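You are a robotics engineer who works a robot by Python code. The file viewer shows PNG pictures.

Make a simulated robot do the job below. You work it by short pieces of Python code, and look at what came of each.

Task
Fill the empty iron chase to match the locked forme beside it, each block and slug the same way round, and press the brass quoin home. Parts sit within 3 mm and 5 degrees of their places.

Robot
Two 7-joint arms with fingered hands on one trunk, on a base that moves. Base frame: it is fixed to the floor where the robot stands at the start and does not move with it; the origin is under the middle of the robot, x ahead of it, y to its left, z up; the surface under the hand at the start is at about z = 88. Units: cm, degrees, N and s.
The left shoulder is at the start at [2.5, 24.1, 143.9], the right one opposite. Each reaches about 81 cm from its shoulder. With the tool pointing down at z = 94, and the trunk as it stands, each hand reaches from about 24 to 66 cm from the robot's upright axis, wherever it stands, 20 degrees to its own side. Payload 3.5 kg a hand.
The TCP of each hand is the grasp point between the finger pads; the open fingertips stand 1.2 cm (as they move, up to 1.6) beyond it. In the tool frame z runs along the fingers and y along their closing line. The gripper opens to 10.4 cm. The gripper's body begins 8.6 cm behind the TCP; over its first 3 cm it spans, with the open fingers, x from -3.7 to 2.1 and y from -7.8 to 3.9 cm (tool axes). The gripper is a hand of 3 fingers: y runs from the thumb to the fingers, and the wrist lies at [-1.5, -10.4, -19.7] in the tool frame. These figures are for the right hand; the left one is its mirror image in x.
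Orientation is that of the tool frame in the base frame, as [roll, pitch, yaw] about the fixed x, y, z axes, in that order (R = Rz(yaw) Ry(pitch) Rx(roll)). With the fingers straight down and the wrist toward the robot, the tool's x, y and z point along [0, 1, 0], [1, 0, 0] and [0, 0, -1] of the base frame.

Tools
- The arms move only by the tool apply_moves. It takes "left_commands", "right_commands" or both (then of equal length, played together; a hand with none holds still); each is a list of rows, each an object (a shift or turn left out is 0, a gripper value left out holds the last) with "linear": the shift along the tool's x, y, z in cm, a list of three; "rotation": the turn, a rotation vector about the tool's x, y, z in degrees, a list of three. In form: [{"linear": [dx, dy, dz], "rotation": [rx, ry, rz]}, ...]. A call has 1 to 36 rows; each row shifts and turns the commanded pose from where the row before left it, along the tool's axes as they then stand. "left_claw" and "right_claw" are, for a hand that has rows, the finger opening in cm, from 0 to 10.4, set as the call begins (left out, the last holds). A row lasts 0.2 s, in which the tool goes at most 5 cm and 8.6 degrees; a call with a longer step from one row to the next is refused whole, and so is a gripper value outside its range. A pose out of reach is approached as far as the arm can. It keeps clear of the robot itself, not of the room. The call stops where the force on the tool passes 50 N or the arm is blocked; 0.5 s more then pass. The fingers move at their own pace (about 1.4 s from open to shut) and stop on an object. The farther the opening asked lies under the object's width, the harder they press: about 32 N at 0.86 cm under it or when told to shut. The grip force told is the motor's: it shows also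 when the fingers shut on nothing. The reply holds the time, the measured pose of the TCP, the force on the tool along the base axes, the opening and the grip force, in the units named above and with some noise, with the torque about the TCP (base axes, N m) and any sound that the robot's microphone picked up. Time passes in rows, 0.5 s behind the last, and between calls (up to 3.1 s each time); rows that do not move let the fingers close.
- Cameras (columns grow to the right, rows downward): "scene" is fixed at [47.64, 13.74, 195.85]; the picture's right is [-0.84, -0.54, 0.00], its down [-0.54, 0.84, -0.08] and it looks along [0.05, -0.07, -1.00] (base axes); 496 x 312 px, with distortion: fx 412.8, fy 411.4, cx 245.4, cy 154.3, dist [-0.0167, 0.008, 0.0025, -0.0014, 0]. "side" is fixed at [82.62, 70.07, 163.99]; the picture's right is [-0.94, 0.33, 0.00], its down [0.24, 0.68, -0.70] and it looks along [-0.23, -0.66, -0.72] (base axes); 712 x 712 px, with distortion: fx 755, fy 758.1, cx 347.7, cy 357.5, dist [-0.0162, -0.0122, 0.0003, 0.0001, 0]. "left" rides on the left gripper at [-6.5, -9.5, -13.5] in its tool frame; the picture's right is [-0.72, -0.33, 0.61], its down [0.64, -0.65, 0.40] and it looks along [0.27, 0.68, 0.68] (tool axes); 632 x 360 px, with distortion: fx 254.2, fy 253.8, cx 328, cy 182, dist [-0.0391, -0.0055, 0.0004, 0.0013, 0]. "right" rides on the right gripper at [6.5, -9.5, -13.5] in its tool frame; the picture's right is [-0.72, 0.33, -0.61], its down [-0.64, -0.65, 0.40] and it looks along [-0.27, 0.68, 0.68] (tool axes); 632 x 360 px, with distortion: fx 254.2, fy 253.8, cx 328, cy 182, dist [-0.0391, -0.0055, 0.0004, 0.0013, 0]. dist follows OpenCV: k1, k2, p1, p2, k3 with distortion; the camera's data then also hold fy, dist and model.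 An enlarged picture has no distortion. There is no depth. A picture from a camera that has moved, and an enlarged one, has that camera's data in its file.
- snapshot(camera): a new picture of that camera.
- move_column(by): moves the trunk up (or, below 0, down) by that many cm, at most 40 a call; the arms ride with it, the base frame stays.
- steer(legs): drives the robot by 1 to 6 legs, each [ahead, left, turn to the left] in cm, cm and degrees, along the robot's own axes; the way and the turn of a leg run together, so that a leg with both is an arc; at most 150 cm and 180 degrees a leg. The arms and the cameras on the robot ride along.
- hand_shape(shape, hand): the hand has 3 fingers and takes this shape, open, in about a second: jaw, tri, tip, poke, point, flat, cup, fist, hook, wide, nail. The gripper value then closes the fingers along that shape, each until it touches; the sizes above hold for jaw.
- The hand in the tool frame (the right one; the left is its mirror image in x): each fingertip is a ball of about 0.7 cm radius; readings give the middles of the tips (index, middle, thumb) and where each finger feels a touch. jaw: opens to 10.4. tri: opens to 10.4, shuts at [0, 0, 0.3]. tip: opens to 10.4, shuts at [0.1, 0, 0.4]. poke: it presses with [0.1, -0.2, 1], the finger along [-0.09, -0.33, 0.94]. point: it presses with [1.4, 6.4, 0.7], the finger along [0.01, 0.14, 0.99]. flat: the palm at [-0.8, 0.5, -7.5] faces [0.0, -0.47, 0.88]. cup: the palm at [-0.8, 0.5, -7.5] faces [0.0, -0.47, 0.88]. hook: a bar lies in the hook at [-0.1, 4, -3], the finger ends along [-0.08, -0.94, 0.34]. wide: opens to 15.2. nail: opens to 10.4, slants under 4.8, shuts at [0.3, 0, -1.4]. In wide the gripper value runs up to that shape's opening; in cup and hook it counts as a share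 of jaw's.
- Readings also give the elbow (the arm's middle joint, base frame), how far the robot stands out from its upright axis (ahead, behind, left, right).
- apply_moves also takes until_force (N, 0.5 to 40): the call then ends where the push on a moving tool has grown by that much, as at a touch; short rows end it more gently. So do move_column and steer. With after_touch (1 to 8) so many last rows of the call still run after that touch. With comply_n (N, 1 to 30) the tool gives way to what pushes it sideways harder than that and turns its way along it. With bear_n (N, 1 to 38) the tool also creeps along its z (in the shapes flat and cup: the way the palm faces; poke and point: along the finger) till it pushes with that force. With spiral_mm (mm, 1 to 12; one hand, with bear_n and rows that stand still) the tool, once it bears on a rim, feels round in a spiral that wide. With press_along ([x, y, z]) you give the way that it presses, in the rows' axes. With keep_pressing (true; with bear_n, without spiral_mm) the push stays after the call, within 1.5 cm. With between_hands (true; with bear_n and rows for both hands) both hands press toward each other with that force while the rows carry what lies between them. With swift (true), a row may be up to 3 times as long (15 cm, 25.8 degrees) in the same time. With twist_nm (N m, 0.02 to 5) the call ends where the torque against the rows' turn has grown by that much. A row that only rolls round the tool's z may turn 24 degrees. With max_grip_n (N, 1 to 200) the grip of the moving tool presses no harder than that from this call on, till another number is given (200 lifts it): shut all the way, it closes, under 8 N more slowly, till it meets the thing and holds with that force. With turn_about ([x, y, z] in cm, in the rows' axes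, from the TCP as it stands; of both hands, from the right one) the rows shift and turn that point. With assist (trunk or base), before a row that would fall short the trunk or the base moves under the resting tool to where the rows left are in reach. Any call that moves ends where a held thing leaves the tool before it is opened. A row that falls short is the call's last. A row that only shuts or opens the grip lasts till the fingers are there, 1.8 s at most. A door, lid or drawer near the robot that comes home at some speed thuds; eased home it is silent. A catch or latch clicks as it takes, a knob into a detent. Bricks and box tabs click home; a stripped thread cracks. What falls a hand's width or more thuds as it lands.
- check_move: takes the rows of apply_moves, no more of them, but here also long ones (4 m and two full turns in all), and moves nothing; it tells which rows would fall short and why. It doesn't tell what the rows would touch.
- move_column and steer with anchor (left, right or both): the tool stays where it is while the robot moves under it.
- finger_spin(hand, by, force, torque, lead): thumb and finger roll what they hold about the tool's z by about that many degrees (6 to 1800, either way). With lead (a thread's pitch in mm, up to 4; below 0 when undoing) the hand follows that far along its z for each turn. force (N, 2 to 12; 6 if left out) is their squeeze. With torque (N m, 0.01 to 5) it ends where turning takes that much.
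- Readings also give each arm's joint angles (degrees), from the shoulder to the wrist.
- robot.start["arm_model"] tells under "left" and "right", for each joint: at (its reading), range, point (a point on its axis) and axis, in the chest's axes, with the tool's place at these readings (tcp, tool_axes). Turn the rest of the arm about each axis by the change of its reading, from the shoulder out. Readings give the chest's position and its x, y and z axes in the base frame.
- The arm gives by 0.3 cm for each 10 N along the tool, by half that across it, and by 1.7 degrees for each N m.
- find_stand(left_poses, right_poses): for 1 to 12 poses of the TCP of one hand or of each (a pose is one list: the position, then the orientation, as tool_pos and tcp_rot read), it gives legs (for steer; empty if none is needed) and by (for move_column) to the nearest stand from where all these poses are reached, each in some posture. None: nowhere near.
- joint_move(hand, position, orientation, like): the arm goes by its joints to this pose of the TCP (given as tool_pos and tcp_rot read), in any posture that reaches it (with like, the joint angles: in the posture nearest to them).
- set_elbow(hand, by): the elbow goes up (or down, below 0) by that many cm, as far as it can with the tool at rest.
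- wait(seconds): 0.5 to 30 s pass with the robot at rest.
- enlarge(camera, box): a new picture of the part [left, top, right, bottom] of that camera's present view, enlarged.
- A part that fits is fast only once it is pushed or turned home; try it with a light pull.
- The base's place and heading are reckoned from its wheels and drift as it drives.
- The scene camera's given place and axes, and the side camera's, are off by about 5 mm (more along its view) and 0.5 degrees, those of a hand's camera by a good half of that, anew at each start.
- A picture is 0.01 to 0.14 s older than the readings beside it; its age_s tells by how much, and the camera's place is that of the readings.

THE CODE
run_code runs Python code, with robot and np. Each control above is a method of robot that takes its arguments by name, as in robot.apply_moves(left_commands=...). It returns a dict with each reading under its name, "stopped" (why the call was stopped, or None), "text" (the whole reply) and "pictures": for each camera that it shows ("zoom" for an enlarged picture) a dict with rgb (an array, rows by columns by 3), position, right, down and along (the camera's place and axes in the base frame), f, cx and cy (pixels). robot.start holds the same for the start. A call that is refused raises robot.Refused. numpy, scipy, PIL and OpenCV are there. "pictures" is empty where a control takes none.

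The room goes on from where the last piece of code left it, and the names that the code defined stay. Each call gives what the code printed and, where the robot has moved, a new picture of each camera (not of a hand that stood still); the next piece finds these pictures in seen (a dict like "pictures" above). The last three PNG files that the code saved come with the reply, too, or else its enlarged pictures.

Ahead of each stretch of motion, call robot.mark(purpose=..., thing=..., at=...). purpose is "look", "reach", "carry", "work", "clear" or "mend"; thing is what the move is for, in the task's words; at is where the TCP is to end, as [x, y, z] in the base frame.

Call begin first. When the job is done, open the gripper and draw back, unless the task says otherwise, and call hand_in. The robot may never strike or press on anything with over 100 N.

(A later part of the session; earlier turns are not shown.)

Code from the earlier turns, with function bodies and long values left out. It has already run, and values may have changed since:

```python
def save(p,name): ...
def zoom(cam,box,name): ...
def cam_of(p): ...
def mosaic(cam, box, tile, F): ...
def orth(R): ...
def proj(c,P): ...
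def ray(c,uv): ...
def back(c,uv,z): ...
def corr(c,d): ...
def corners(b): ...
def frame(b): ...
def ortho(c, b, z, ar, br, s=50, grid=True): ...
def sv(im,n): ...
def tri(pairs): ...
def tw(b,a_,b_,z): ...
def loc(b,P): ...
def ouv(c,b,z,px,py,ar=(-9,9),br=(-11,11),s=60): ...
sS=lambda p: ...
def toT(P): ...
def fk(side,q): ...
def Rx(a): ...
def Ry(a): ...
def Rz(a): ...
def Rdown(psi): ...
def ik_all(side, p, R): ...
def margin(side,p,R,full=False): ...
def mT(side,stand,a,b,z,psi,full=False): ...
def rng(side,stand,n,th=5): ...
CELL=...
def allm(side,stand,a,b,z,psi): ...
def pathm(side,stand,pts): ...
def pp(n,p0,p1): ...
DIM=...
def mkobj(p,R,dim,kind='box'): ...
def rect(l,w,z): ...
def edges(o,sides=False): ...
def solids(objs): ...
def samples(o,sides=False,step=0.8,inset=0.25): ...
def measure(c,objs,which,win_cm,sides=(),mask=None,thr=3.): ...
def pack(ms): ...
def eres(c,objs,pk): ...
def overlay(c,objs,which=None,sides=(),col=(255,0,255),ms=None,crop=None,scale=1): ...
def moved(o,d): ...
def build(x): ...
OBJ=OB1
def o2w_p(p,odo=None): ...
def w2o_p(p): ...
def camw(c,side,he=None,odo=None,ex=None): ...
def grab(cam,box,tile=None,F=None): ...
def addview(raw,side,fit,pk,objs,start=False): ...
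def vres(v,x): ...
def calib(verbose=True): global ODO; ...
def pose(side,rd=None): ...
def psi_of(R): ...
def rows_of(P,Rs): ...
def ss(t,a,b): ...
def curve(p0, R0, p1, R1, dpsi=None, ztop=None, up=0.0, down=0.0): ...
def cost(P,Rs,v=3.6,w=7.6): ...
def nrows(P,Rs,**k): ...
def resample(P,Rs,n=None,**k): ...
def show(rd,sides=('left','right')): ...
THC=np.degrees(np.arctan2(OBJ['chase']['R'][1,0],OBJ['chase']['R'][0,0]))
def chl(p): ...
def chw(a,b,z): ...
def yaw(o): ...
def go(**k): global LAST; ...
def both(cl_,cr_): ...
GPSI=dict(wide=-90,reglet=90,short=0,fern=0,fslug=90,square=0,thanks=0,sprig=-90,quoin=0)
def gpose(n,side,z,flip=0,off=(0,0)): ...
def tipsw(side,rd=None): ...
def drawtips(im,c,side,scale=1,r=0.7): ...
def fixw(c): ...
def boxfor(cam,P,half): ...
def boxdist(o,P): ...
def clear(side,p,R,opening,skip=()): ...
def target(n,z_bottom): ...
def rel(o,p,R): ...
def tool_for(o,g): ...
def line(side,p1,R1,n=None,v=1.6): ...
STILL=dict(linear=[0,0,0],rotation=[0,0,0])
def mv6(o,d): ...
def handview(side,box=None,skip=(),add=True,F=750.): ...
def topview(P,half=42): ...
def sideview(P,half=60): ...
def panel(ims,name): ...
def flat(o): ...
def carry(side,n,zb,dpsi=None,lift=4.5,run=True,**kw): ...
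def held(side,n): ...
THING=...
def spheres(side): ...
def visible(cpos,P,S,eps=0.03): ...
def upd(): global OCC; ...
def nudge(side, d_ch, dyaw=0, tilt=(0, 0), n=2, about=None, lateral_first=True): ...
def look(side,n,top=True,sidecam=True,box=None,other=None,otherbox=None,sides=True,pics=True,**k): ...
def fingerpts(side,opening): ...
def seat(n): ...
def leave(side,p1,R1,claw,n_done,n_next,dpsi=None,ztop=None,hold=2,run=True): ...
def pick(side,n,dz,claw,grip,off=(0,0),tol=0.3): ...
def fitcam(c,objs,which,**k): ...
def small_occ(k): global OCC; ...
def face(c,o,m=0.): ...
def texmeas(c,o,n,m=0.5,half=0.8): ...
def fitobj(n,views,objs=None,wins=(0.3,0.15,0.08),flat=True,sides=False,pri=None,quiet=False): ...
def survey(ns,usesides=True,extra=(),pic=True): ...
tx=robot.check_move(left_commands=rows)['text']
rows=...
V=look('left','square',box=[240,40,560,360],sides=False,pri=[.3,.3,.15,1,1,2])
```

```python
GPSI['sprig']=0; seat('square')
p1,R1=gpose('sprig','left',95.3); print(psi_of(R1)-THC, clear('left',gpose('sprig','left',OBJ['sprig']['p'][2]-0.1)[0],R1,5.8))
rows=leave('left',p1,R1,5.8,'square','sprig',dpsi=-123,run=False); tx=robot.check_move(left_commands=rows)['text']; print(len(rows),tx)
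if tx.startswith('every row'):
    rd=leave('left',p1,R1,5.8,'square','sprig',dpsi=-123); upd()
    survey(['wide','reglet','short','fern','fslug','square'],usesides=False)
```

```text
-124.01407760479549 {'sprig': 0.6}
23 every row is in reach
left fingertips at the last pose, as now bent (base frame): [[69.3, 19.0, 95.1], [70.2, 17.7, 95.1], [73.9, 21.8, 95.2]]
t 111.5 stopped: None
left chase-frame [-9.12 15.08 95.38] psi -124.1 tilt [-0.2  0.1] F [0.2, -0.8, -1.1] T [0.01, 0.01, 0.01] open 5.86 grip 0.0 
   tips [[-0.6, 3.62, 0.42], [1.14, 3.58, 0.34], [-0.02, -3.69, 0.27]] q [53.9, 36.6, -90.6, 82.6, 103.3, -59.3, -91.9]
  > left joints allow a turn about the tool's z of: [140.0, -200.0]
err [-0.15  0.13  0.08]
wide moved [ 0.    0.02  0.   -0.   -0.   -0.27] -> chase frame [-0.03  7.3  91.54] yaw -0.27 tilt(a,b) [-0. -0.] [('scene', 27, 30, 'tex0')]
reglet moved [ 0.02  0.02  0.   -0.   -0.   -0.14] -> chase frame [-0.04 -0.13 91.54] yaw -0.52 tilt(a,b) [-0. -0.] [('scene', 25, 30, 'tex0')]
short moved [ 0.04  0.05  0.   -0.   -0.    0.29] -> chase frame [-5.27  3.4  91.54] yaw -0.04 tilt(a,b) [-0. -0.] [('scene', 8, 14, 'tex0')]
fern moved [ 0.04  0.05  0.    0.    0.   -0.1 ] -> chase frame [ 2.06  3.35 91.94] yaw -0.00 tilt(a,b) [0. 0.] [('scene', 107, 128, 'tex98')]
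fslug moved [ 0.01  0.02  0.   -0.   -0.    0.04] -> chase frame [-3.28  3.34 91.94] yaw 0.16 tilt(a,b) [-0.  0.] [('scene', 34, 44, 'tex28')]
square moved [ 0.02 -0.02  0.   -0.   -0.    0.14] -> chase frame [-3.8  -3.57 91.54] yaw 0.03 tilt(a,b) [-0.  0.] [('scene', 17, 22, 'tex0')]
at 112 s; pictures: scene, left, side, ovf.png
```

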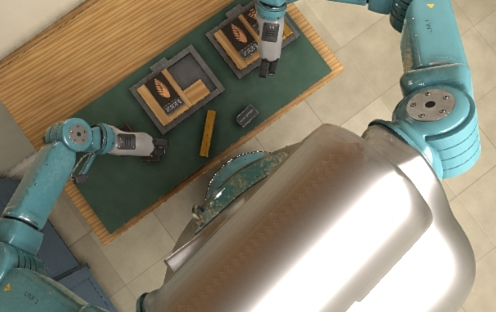

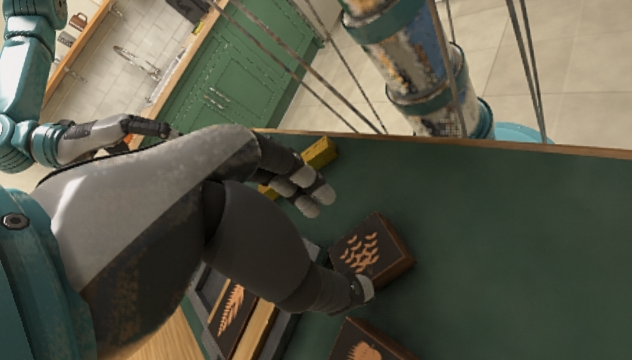

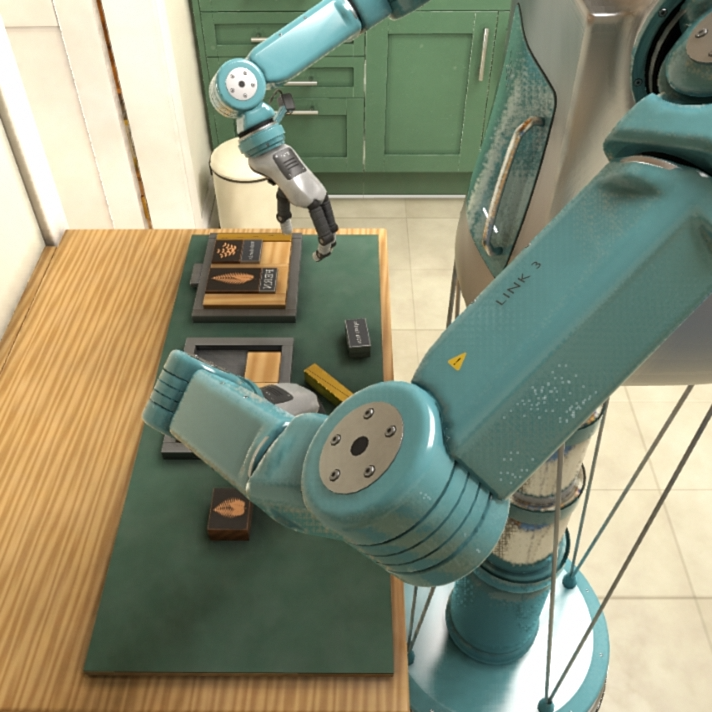

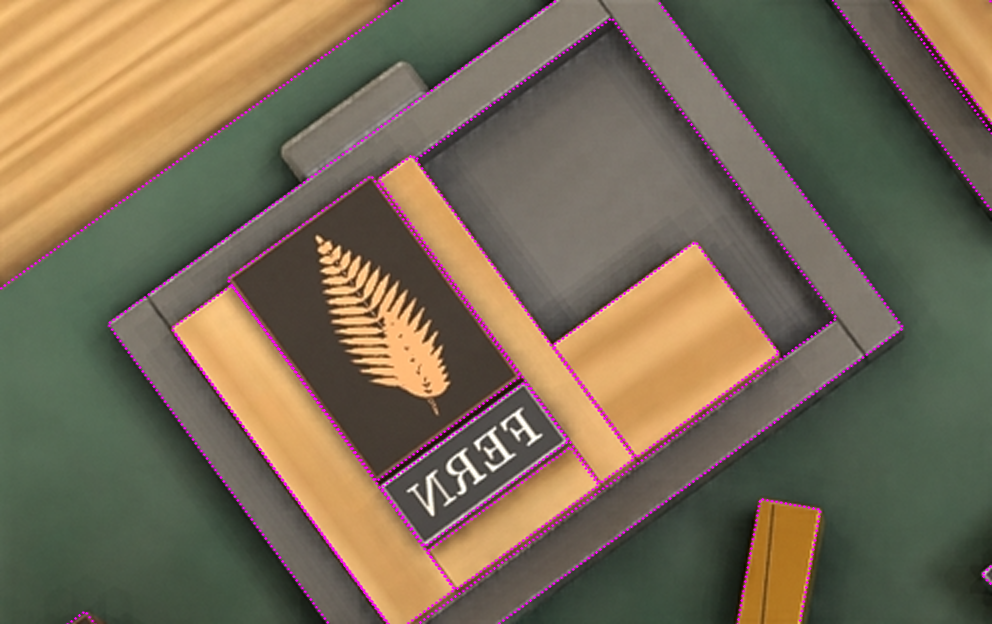

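```python
ok=pick('left','sprig',-0.05,5.8,15,tol=0.45)
if ok: V=look('left','sprig',sidecam=False,pri=[.3,.3,.1,1,1,5],box=[240,100,560,360])
```

```text
room {'sprig': 0.6}
t 113.8 stopped: None
left chase-frame [-8.88 15.03 91.39] psi -124.0 tilt [-0.12  0.16] F [0.4, -0.1, 0.0] T [-0.01, 0.01, -0.02] open 5.86 grip 0.3 
   tips [[-0.6, 3.62, 0.42], [1.14, 3.58, 0.34], [-0.02, -3.69, 0.27]] q [50.8, 32.1, -91.4, 72.9, 104.9, -57.6, -98.4]
  > left joints allow a turn about the tool's z of: [130.0, -40.0]
err [ 0.06  0.   -0.1 ]
t 115.2 stopped: None
left chase-frame [-8.88 15.06 91.38] psi -124.0 tilt [-0.12  0.16] F [-0.1, -0.1, 0.2] T [0.0, 0.01, 0.0] open 3.89 grip 14.8 
   tips [[-0.59, 2.41, 0.45], [1.11, 2.47, 0.36], [0.0, -2.95, 0.32]] q [50.8, 32.2, -91.4, 72.9, 104.9, -57.5, -98.5]
  > left_mean force: [-0.41, -0.16, 0.13]
  > left_touch: [[-0.66, 2.04, 0.46], [1.09, 1.99, 0.37], [-0.05, -2.43, 0.27]]
  > right_mean force: [-0.03, -0.12, 0.13]
  > left joints allow a turn about the tool's z of: [130.0, -40.0]
left 6 (817, 1022, 3)
left fit [ 0.07 -0.06 -0.01  0.08  0.23 -0.04] 24 med 0.004 inl 1.0
sprig moved [ 0.14  0.05 -0.03  0.78  0.49  0.8 ] -> chase frame [-8.65 14.98 91.51] yaw -123.21 tilt(a,b) [ 0.73 -0.56] [('left', 75, 79, 'tex58'), ('scene', 6, 14, 'tex0')]
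in hand [ 0.23 -0.07 -0.13]
at 115 s; pictures: scene, left, side, ovl.png, ovf.png
```

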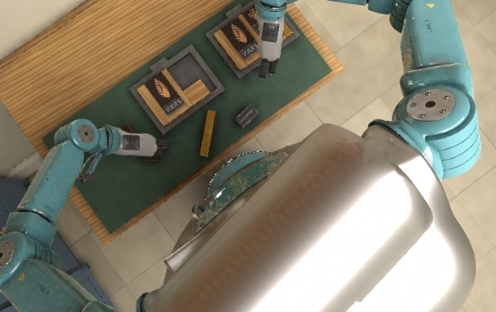

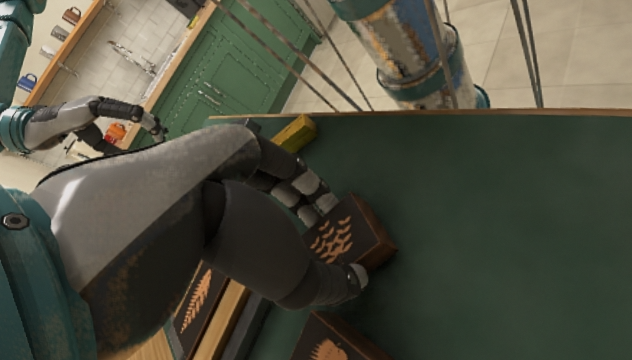

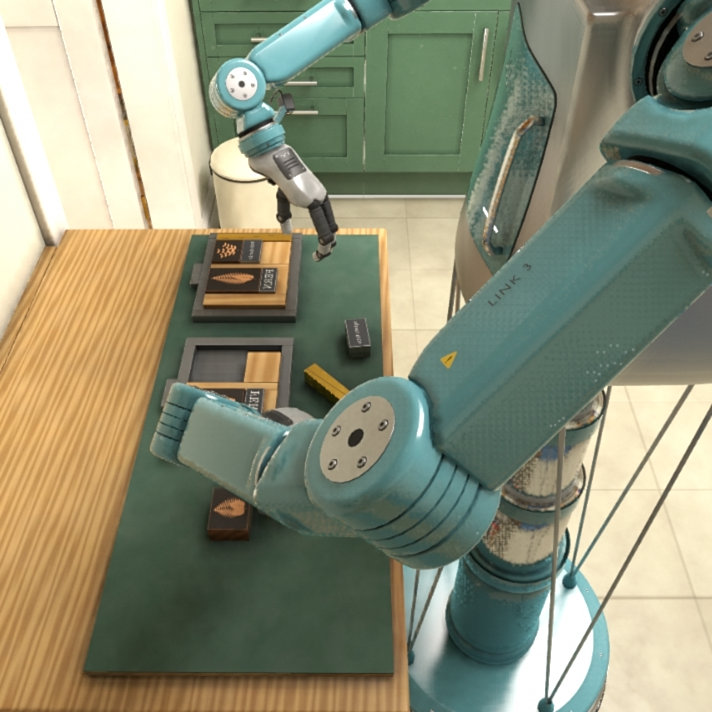

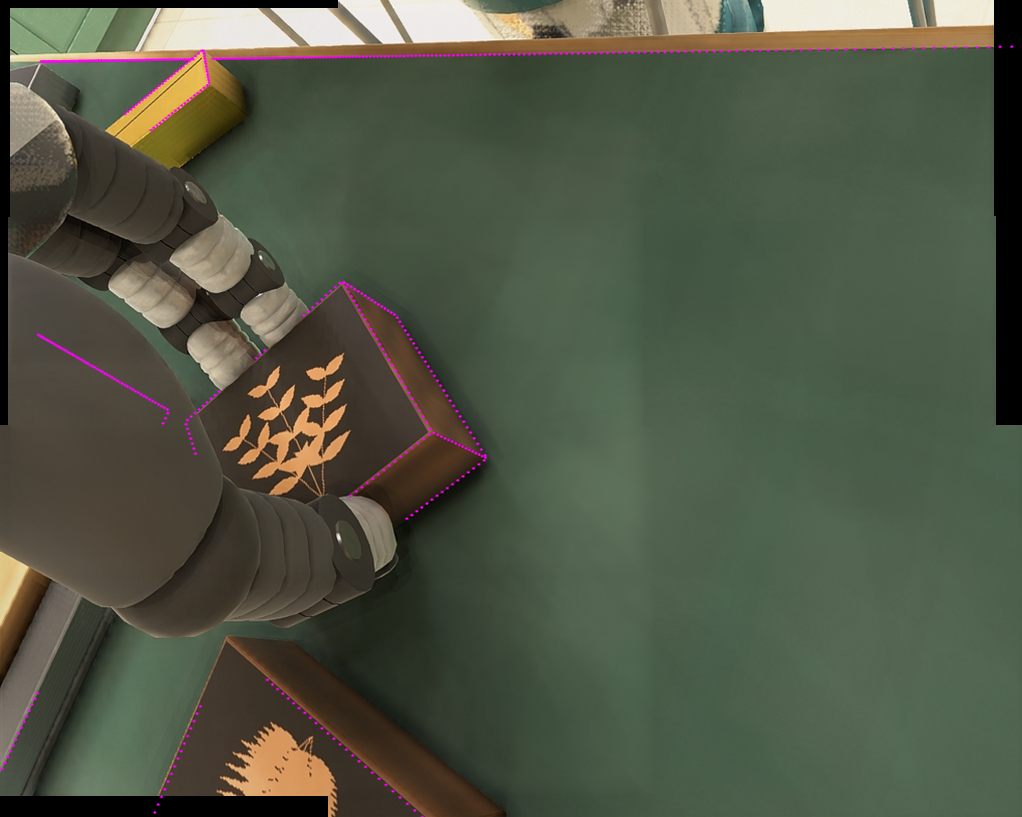

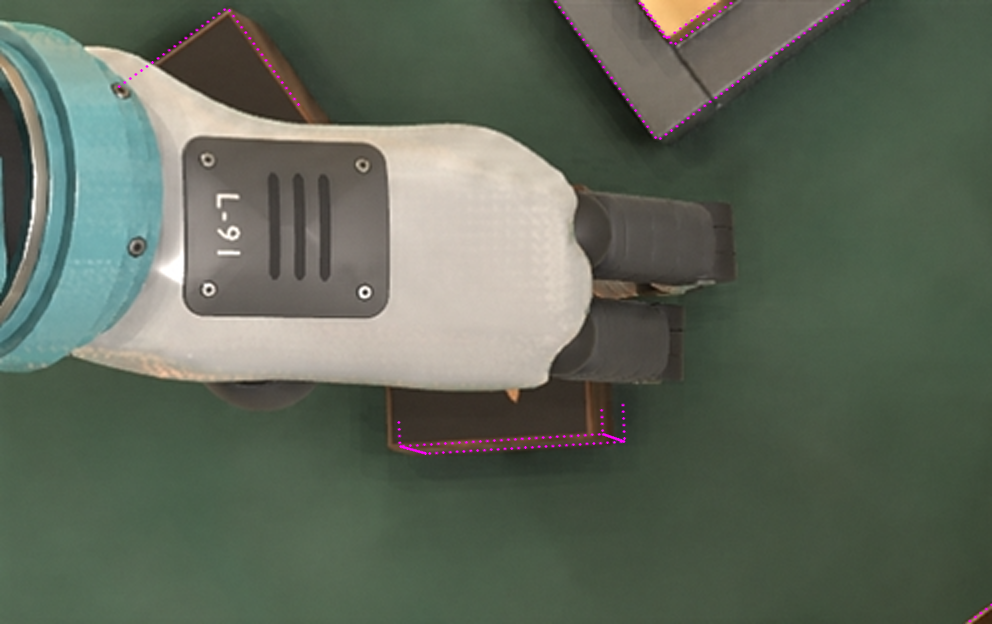

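```python
CELL['sprig']=(3.5,-4.1)
rows,p2=carry('left','sprig',91.9,dpsi=123,lift=5,run=False); tx=robot.check_move(left_commands=rows)['text']; print(len(rows),tx)
if tx.startswith('every row'):
    rd=carry('left','sprig',91.9,dpsi=123,lift=5)
    V=look('left','sprig',box=[240,40,560,360])
```

```text
23 every row is in reach
left fingertips at the last pose, as now bent (base frame): [[79.1, -3.9, 94.1], [79.7, -2.4, 94.1], [74.2, -1.5, 94.1]]
t 120.3 stopped: None
left chase-frame [ 3.51 -4.4  94.19] psi -0.7 tilt [ 0.15 -0.16] F [-0.5, -0.4, -0.1] T [0.0, -0.01, -0.02] open 3.77 grip 15.1 
   tips [[-0.59, 2.41, 0.45], [1.11, 2.47, 0.36], [0.0, -2.95, 0.32]] q [38.0, -3.2, -72.7, 63.9, -0.9, -66.3, 72.5]
  > left_touch: [[-0.6, 1.98, 0.38], [1.07, 2.06, 0.39], [-0.02, -2.52, 0.33]]
  > left joints allow a turn about the tool's z of: [60.0, -20.0]
err [-0.08 -0.04  0.02]
left 6 (1009, 1022, 3)
left fit [ 0.04 -0.02  0.05  0.08 -0.05 -0.09] 126 med 0.016 inl 0.95
sprig moved [-0.14  0.03  0.14 -0.19  0.21 -0.37] -> chase frame [ 3.3  -4.18 94.46] yaw -0.28 tilt(a,b) [0.01 1.07] [('left', 71, 77, 'tex58'), ('scene', 0, 0, 'tex0'), ('side', 76, 87, 'tex58')]
in hand [ 0.21 -0.21 -0.27]
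at 120 s; pictures: scene, left, side, ovl.png, ovf.png
```

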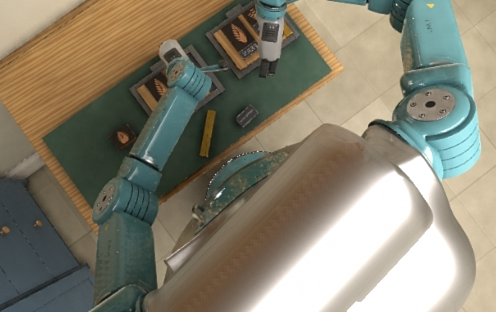

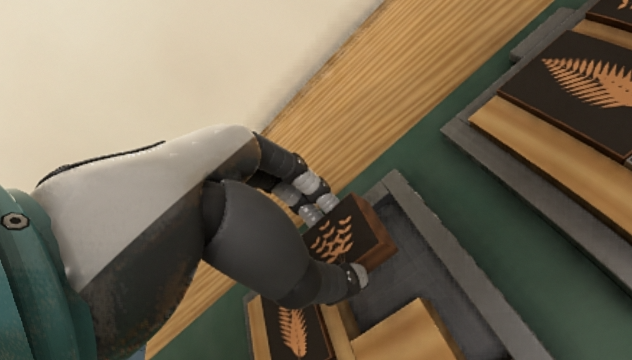

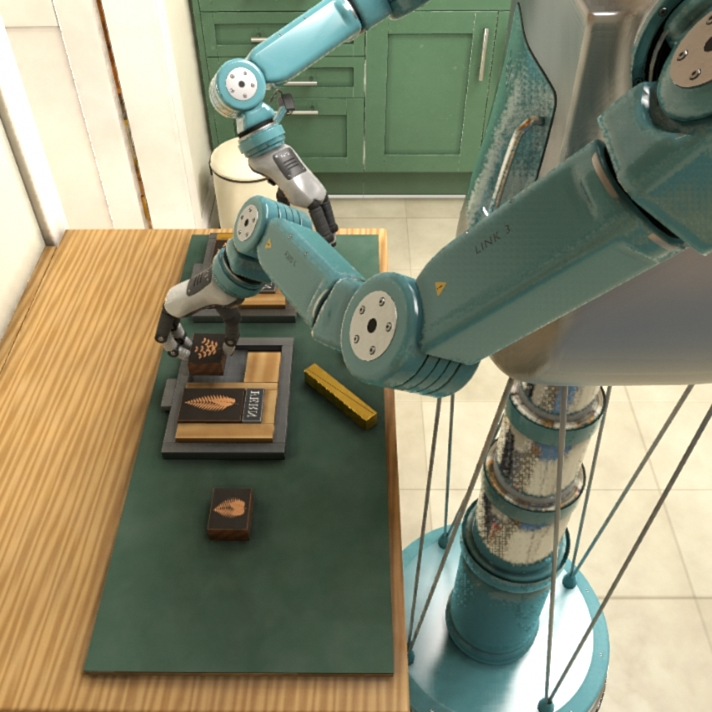

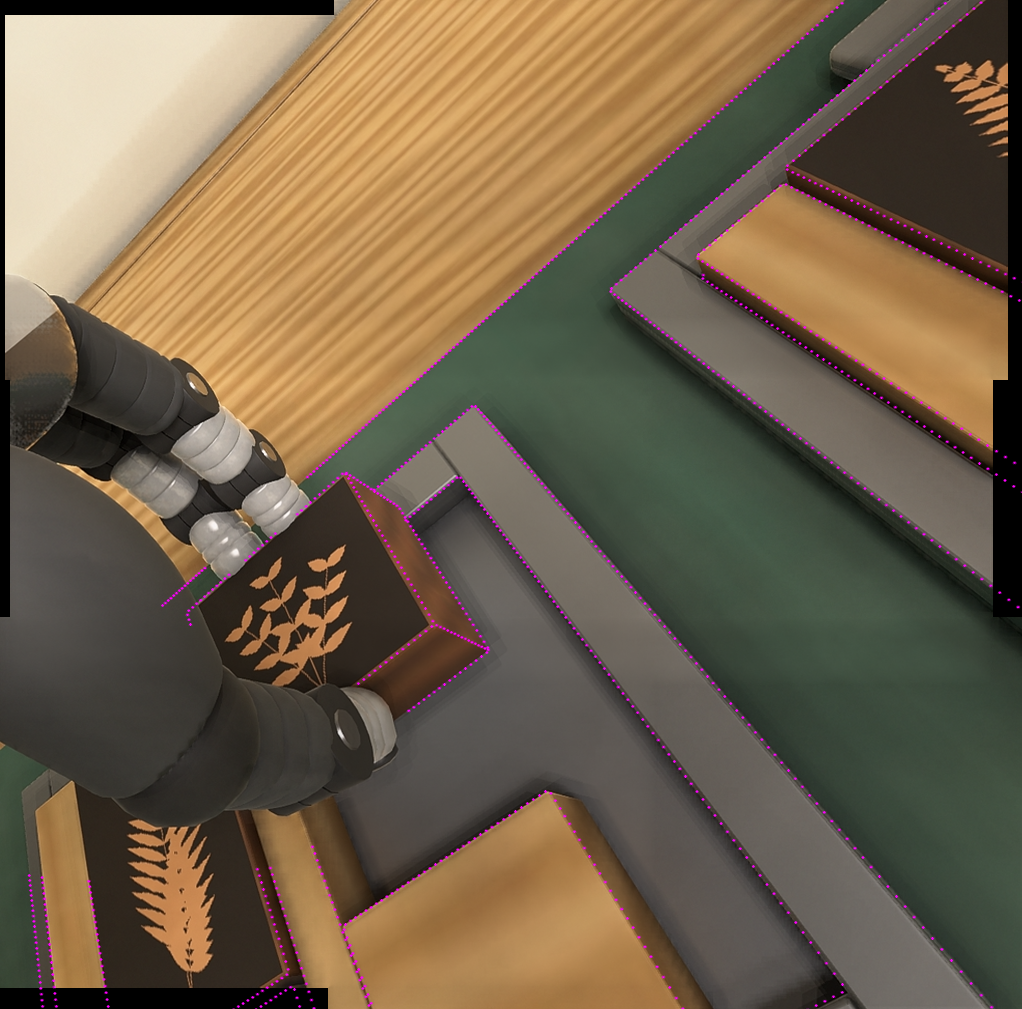

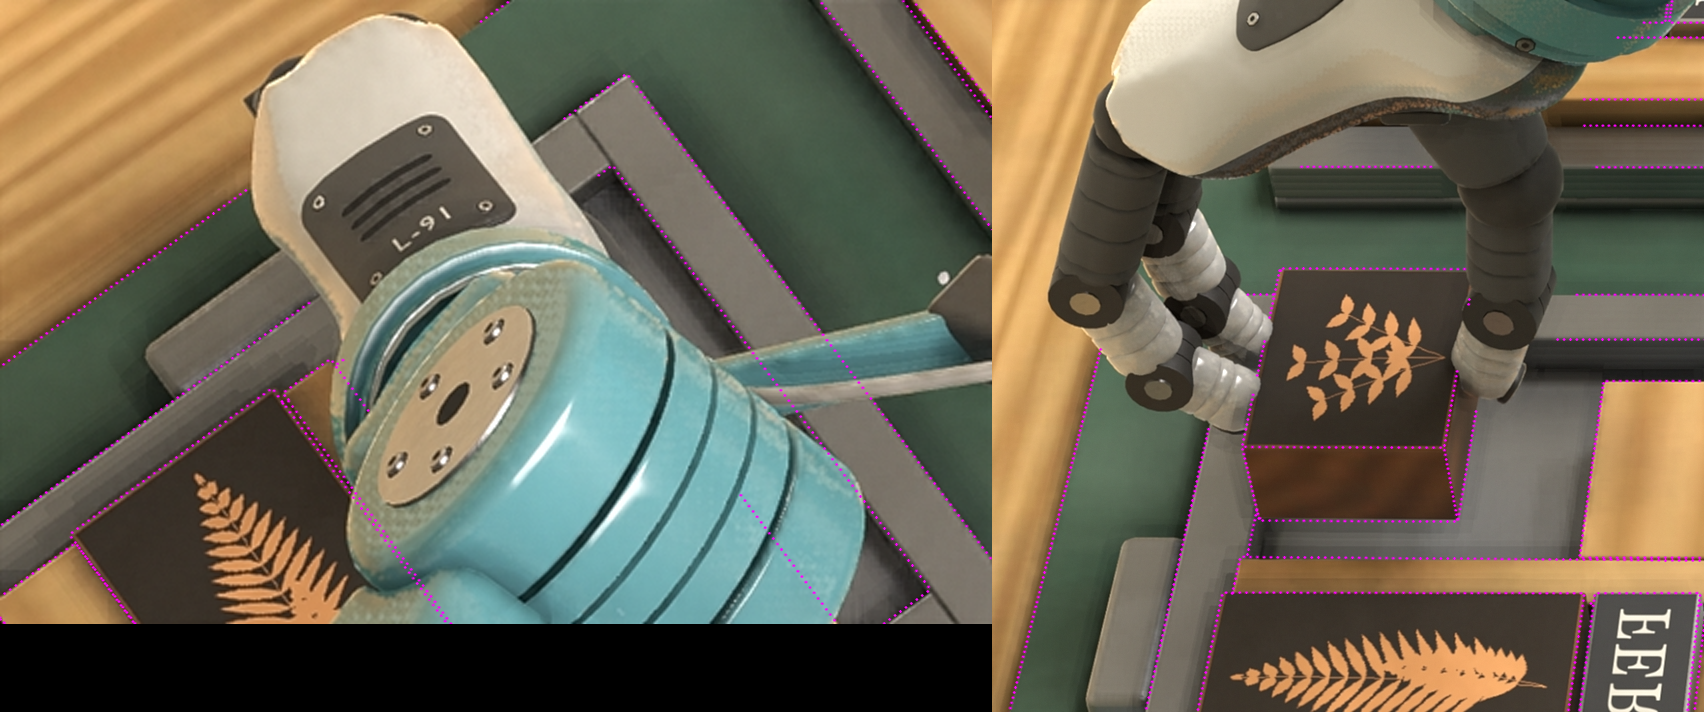

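```python
rows=nudge('left',[0.15,0.15,-2.28],dyaw=0.2,n=6,about=OBJ['sprig']['p'])+nudge('left',[0.37,0.46,-0.1],n=3,lateral_first=False)
rd=go(left_commands=rows,until_force=4.5); held('left','sprig'); print('predicted',chl(OBJ['sprig']['p']))
V=look('left','sprig',box=[240,40,560,360],sides=False,pri=[.3,.3,.15,1,1,2])
for n in ('reglet','fern'): OBJ[n]=fitobj(n,V[1:],flat=False,wins=(0.2,0.1,0.08),pri=[.3,.3,.002,.02,.02,1]); seat(n)
panel([overlay(c,OBJ,scale=2 if c['name']=='scene' else 1) for c in V[1:]],'ovf.png')
```

```text
t 122.5 stopped: None
left chase-frame [ 4.12 -3.91 91.83] psi -0.7 tilt [ 0.06 -0.13] F [-3.1, 0.4, 1.2] T [0.02, 0.04, -0.07] open 3.64 grip 14.8 
   tips [[-0.59, 2.41, 0.45], [1.06, 2.46, 0.25], [-0.07, -3.02, 0.25]] q [43.7, -3.5, -84.5, 56.6, 6.4, -60.1, 80.7]
  > left_touch: [[-0.55, 1.84, 0.41], [1.08, 1.85, 0.35], [-0.18, -2.48, 0.28]]
  > left joints allow a turn about the tool's z of: [50.0, -20.0]
predicted [ 3.91 -3.7  92.1 ]
left 6 (1009, 1022, 3)
left fit [-0.02  0.1   0.    0.02 -0.13 -0.08] 105 med 0.012 inl 0.97
sprig moved [-0.11  0.01 -0.03  1.64 -0.2   0.22] -> chase frame [ 3.8  -3.72 92.07] yaw -0.05 tilt(a,b) [ 0.47 -0.54] [('left', 59, 65, 'tex58'), ('scene', 0, 0, 'tex0'), ('side', 68, 72, 'tex58')]
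in hand [ 0.19 -0.32 -0.24]
reglet moved [0.01 0.04 0.   0.   0.   0.39] -> chase frame [-0.05 -0.09 91.54] yaw -0.13 tilt(a,b) [0. 0.] [('scene', 1, 5, 'tex0'), ('side', 13, 13, 'tex0')]
fern moved [-0.02  0.01  0.05  0.01  0.    0.06] -> chase frame [ 2.03  3.35 91.99] yaw 0.06 tilt(a,b) [ 0. -0.] [('scene', 39, 61, 'tex50'), ('side', 116, 125, 'tex98')]
at 122 s; pictures: scene, left, side, ovl.png, ovf.png
```

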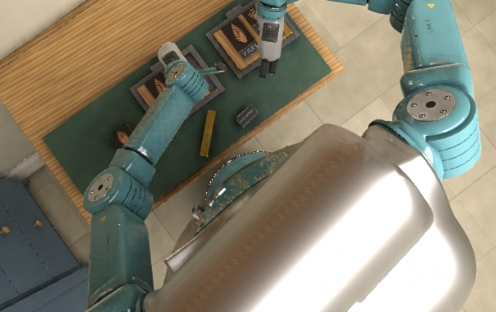

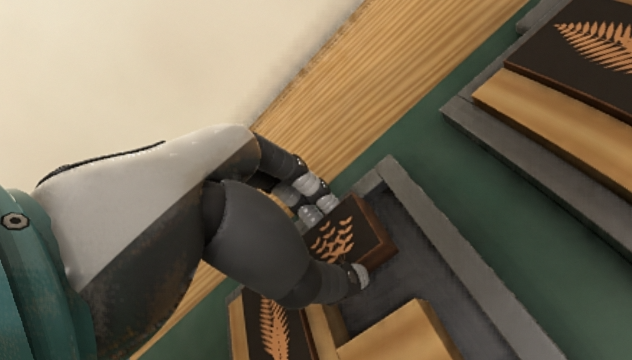

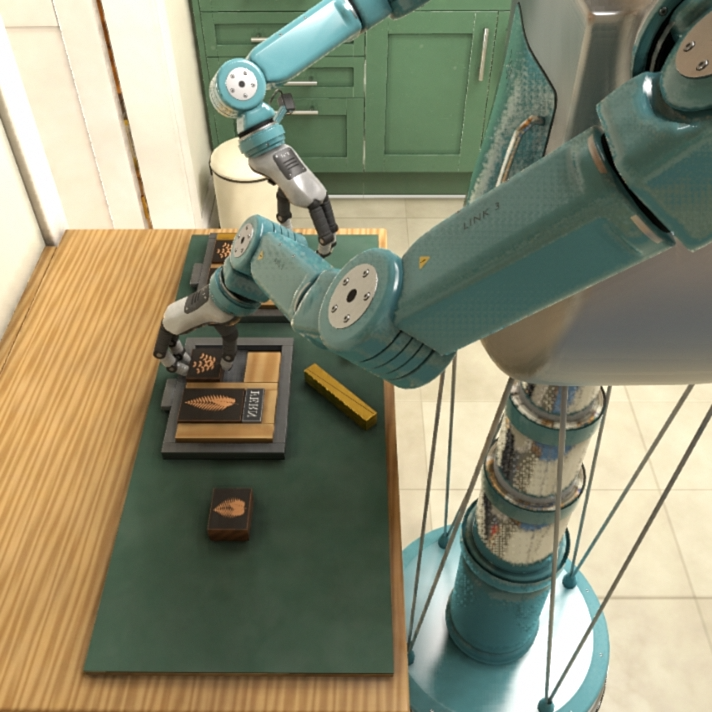

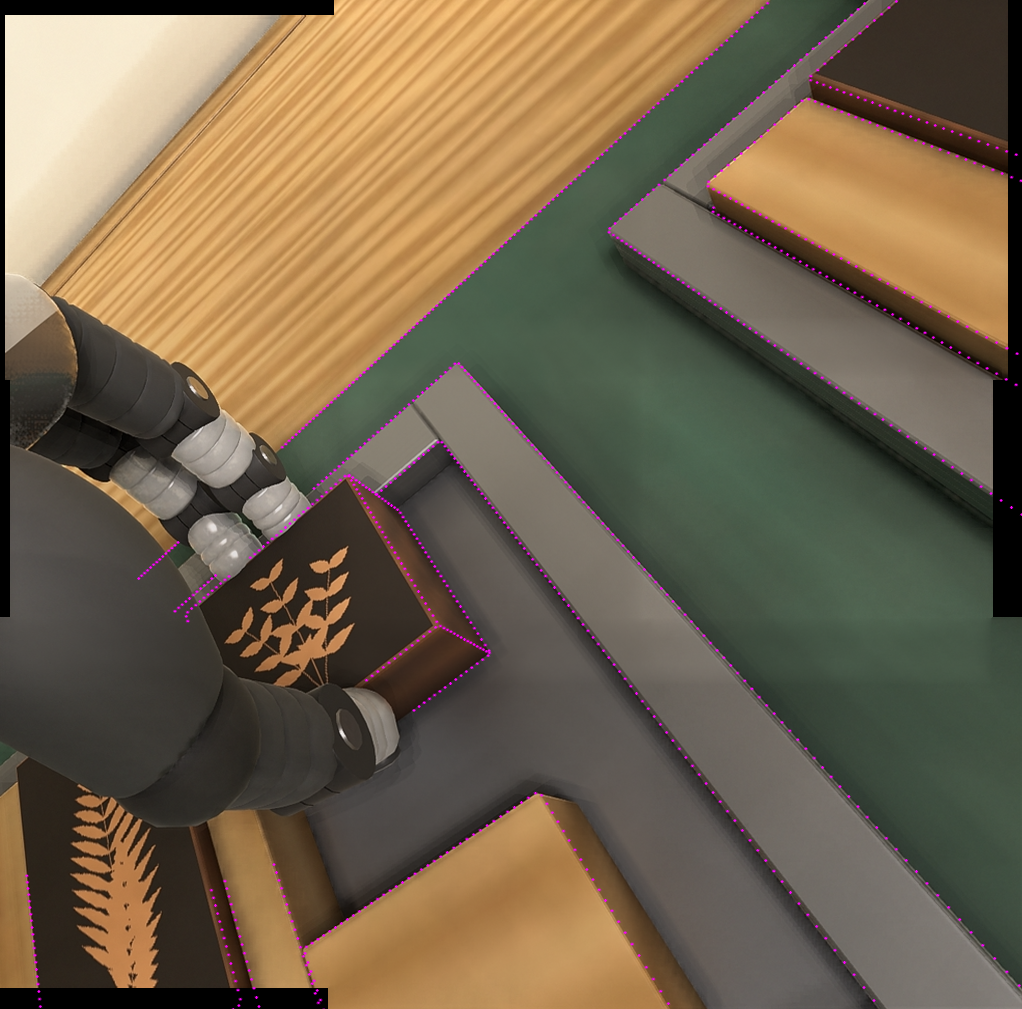

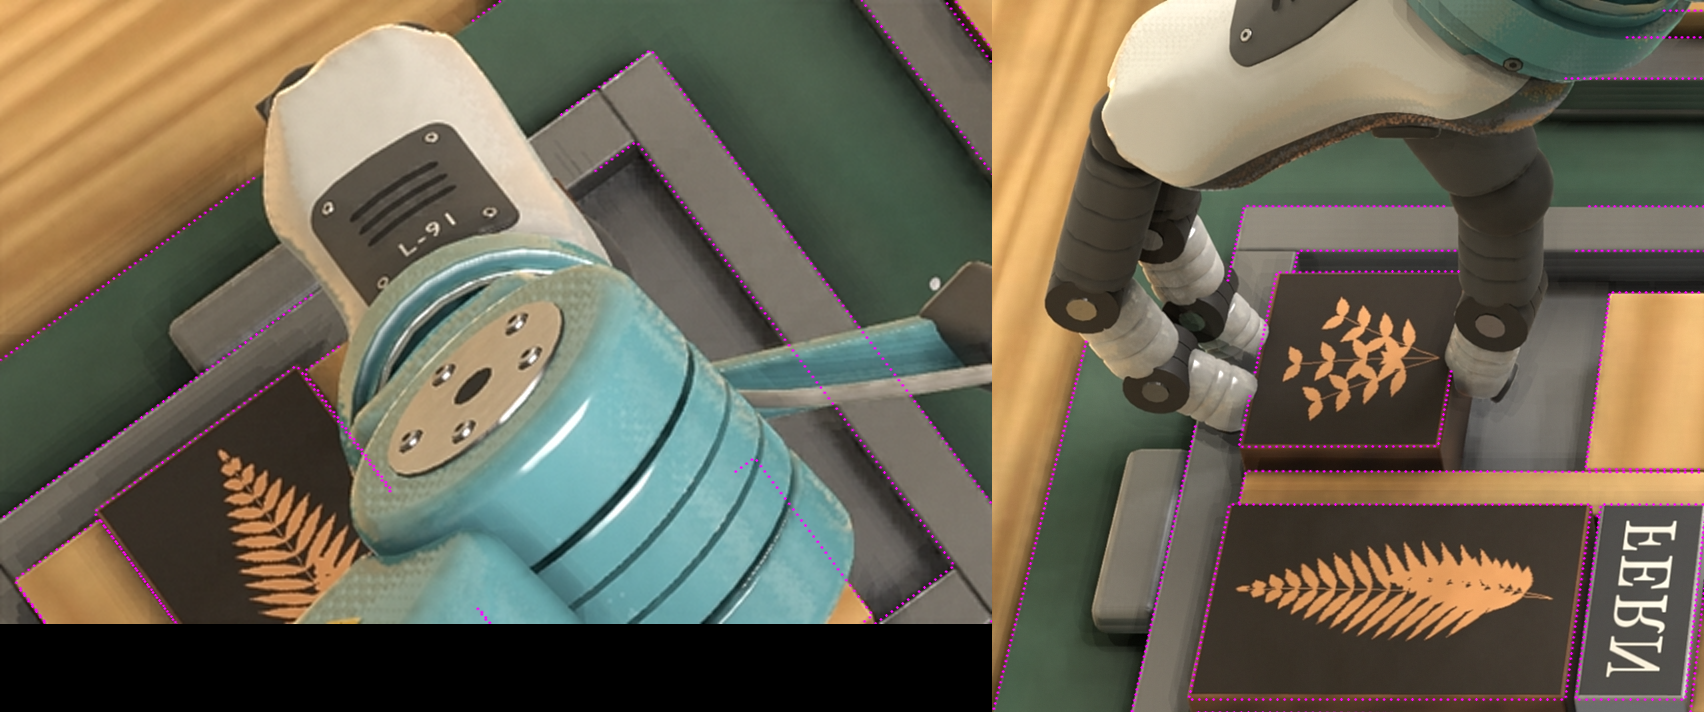

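```python
rd=go(left_commands=nudge('left',[-0.09,0.13,0.0],n=1,lateral_first=False),until_force=5); held('left','sprig'); print('predicted',chl(OBJ['sprig']['p']))
V=look('left','sprig',box=[240,40,560,360],sides=False,pri=[.3,.3,.15,1,1,2],top=False)
```

```text
t 123.0 stopped: None
left chase-frame [ 4.09 -3.66 91.87] psi -0.7 tilt [ 0.12 -0.26] F [-1.2, 0.8, -0.6] T [0.01, 0.05, -0.04] open 3.64 grip 15.0 
   tips [[-0.59, 2.41, 0.45], [1.06, 2.46, 0.25], [-0.07, -3.02, 0.25]] q [43.7, -3.2, -84.5, 57.1, 6.2, -60.3, 80.8]
  > left_touch: [[-0.61, 1.96, 0.34], [1.1, 1.91, 0.26], [-0.13, -2.54, 0.35]]
  > left joints allow a turn about the tool's z of: [50.0, -20.0]
predicted [ 3.77 -3.47 92.11]
left 6 (1009, 1022, 3)
left fit [-0.05  0.04  0.01  0.07 -0.2  -0.01] 105 med 0.011 inl 0.99
sprig moved [-0.03 -0.14 -0.05  0.17 -0.16 -0.01] -> chase frame [ 3.79 -3.6  92.06] yaw -0.05 tilt(a,b) [ 0.28 -0.65] [('left', 59, 65, 'tex58'), ('side', 67, 73, 'tex58')]
in hand [ 0.05 -0.29 -0.19]
at 123 s; pictures: scene, side, ovl.png, ovf.png
```

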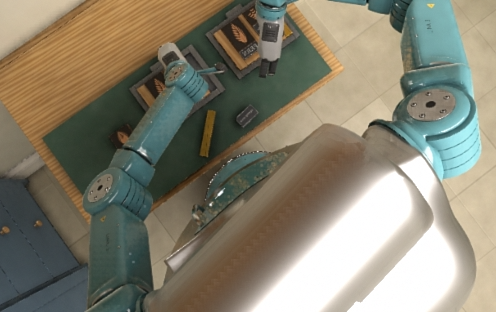

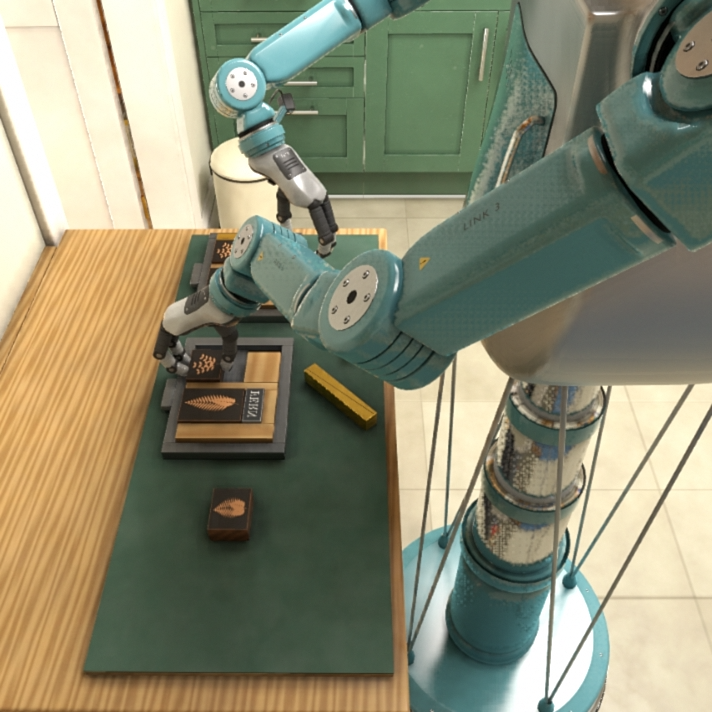

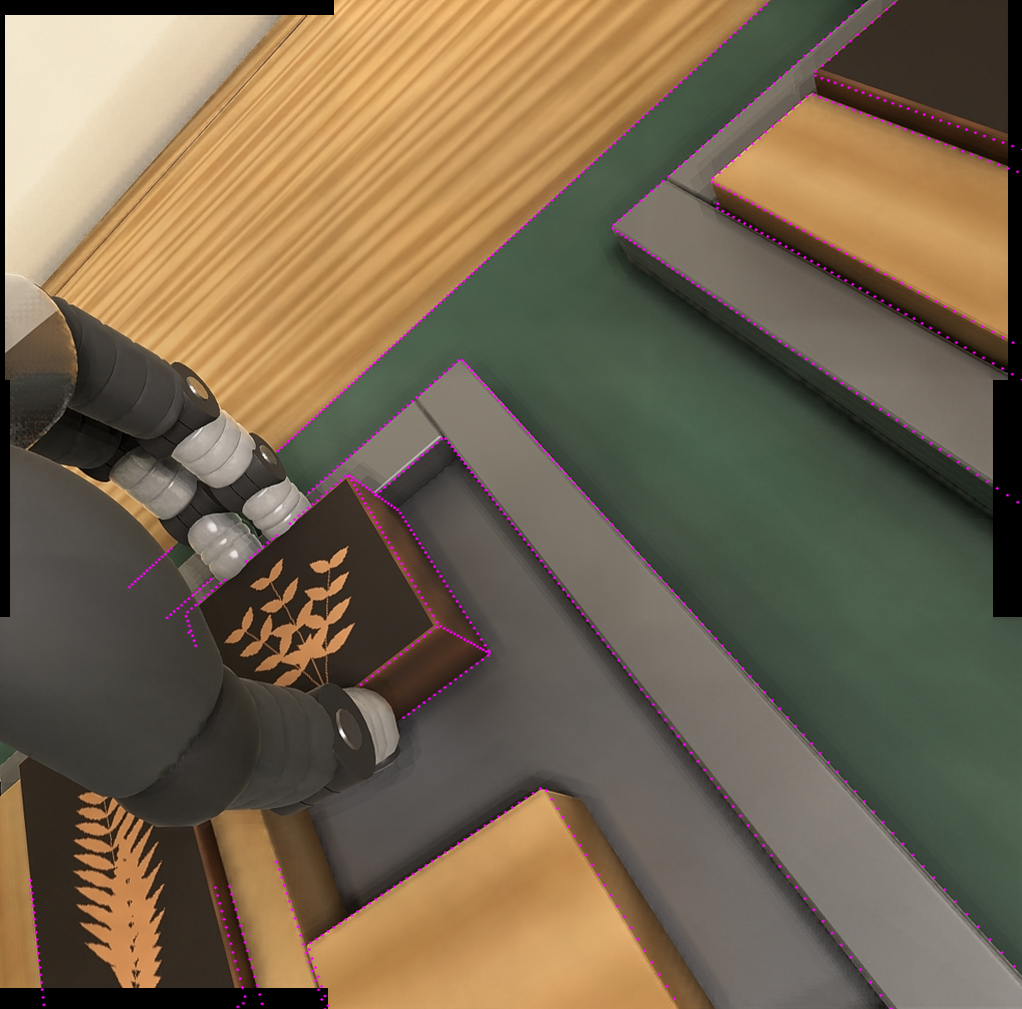

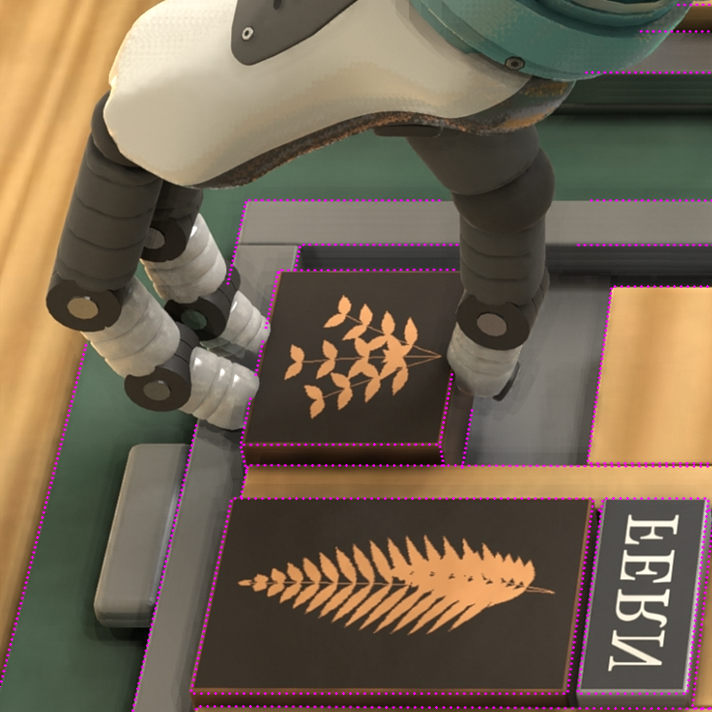

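```python
seat('sprig')
p1,R1=chw(-11,21,99),Rdown(THC-45)
p,R=pose('left'); rows=[STILL]*2+rows_of(*resample(*curve(p,R,p1,R1,ztop=99.3,up=0.15)))
tx=robot.check_move(left_commands=rows)['text']; print(tx)
robot.mark(purpose='clear',thing=THING['sprig'],at=[float(v) for v in w2o_p(p1)])
rd=go(left_commands=rows,left_claw=5.4); upd()
survey(['wide','reglet','short','fern','fslug','square','sprig'],usesides=True)
p1,R1=gpose('thanks','right',95.3); print(psi_of(R1)-THC, clear('right',gpose('thanks','right',OBJ['thanks']['p'][2])[0],R1,4.3))
p,R=pose('right'); P,Rs=resample(*curve(p,R,p1,R1,down=0.05)); rows=rows_of(P,Rs)
pg,Rg=gpose('thanks','right',91.55); g=rel(OBJ['thanks'],pg,Rg); p2,R2=tool_for(target('thanks',92.3),g)
P2,Rs2=resample(*curve(pg,Rg,p2,R2,dpsi=-187,ztop=97,up=0.1,down=0.08),n=20)
print(robot.check_move(right_commands=rows_of(np.r_[P,P2],np.r_[Rs,Rs2]))['text'])
```

```text
every row is in reach
left fingertips at the last pose, as now bent (base frame): [[72.2, 23.9, 98.9], [73.7, 24.6, 99.0], [70.4, 29.0, 99.0]]
t 127.5 stopped: None
left chase-frame [-11.11  21.12  99.3 ] psi -44.7 tilt [0.27 0.13] F [-0.3, -0.7, -0.3] T [0.03, -0.01, -0.03] open 5.36 grip 0.1 
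   tips [[-0.61, 3.33, 0.36], [1.07, 3.24, 0.45], [-0.07, -3.46, 0.33]] q [48.7, 64.6, -97.3, 121.3, 20.2, -32.0, 42.4]
  > left joints allow a turn about the tool's z of: [30.0, -100.0]
wide moved [ 0.   -0.01  0.   -0.    0.    0.06] -> chase frame [-0.03  7.29 91.54] yaw -0.21 tilt(a,b) [0. 0.] [('scene', 28, 30, 'tex0'), ('side', 26, 26, 'tex0')]
reglet moved [-0.01 -0.03 -0.    0.    0.   -0.25] -> chase frame [-0.05 -0.12 91.54] yaw -0.38 tilt(a,b) [ 0. -0.] [('scene', 21, 30, 'tex0'), ('side', 18, 18, 'tex0')]
short moved [-0.   -0.02  0.   -0.   -0.   -0.22] -> chase frame [-5.27  3.39 91.54] yaw -0.26 tilt(a,b) [-0.  0.] [('scene', 8, 14, 'tex0'), ('side', 9, 9, 'tex0')]
fern moved [ 0.   -0.01  0.07  0.    0.   -0.06] -> chase frame [ 2.04  3.34 92.01] yaw 0.00 tilt(a,b) [0. 0.] [('scene', 107, 128, 'tex98'), ('side', 126, 128, 'tex98')]
fslug moved [-0.   -0.    0.    0.   -0.   -0.08] -> chase frame [-3.28  3.34 91.94] yaw 0.08 tilt(a,b) [-0. -0.] [('scene', 34, 44, 'tex28'), ('side', 30, 44, 'tex28')]
square moved [-0.01  0.01 -0.   -0.   -0.   -0.02] -> chase frame [-3.81 -3.56 91.54] yaw 0.01 tilt(a,b) [-0.  0.] [('scene', 17, 22, 'tex0'), ('side', 20, 22, 'tex0')]
sprig moved [0.03 0.02 0.06 0.   0.   0.03] -> chase frame [ 3.82 -3.58 92.  ] yaw -0.02 tilt(a,b) [0. 0.] [('scene', 60, 80, 'tex58'), ('side', 73, 79, 'tex58')]
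187.15023847055443 {'thanks': 0.6}
every row is in reach
right fingertips at the last pose, as now bent (base frame): [[77.5, -1.3, 94.3], [77.0, -2.9, 94.3], [70.1, 0.7, 94.4]]
at 127 s; pictures: scene, left, side, ovf.png
```

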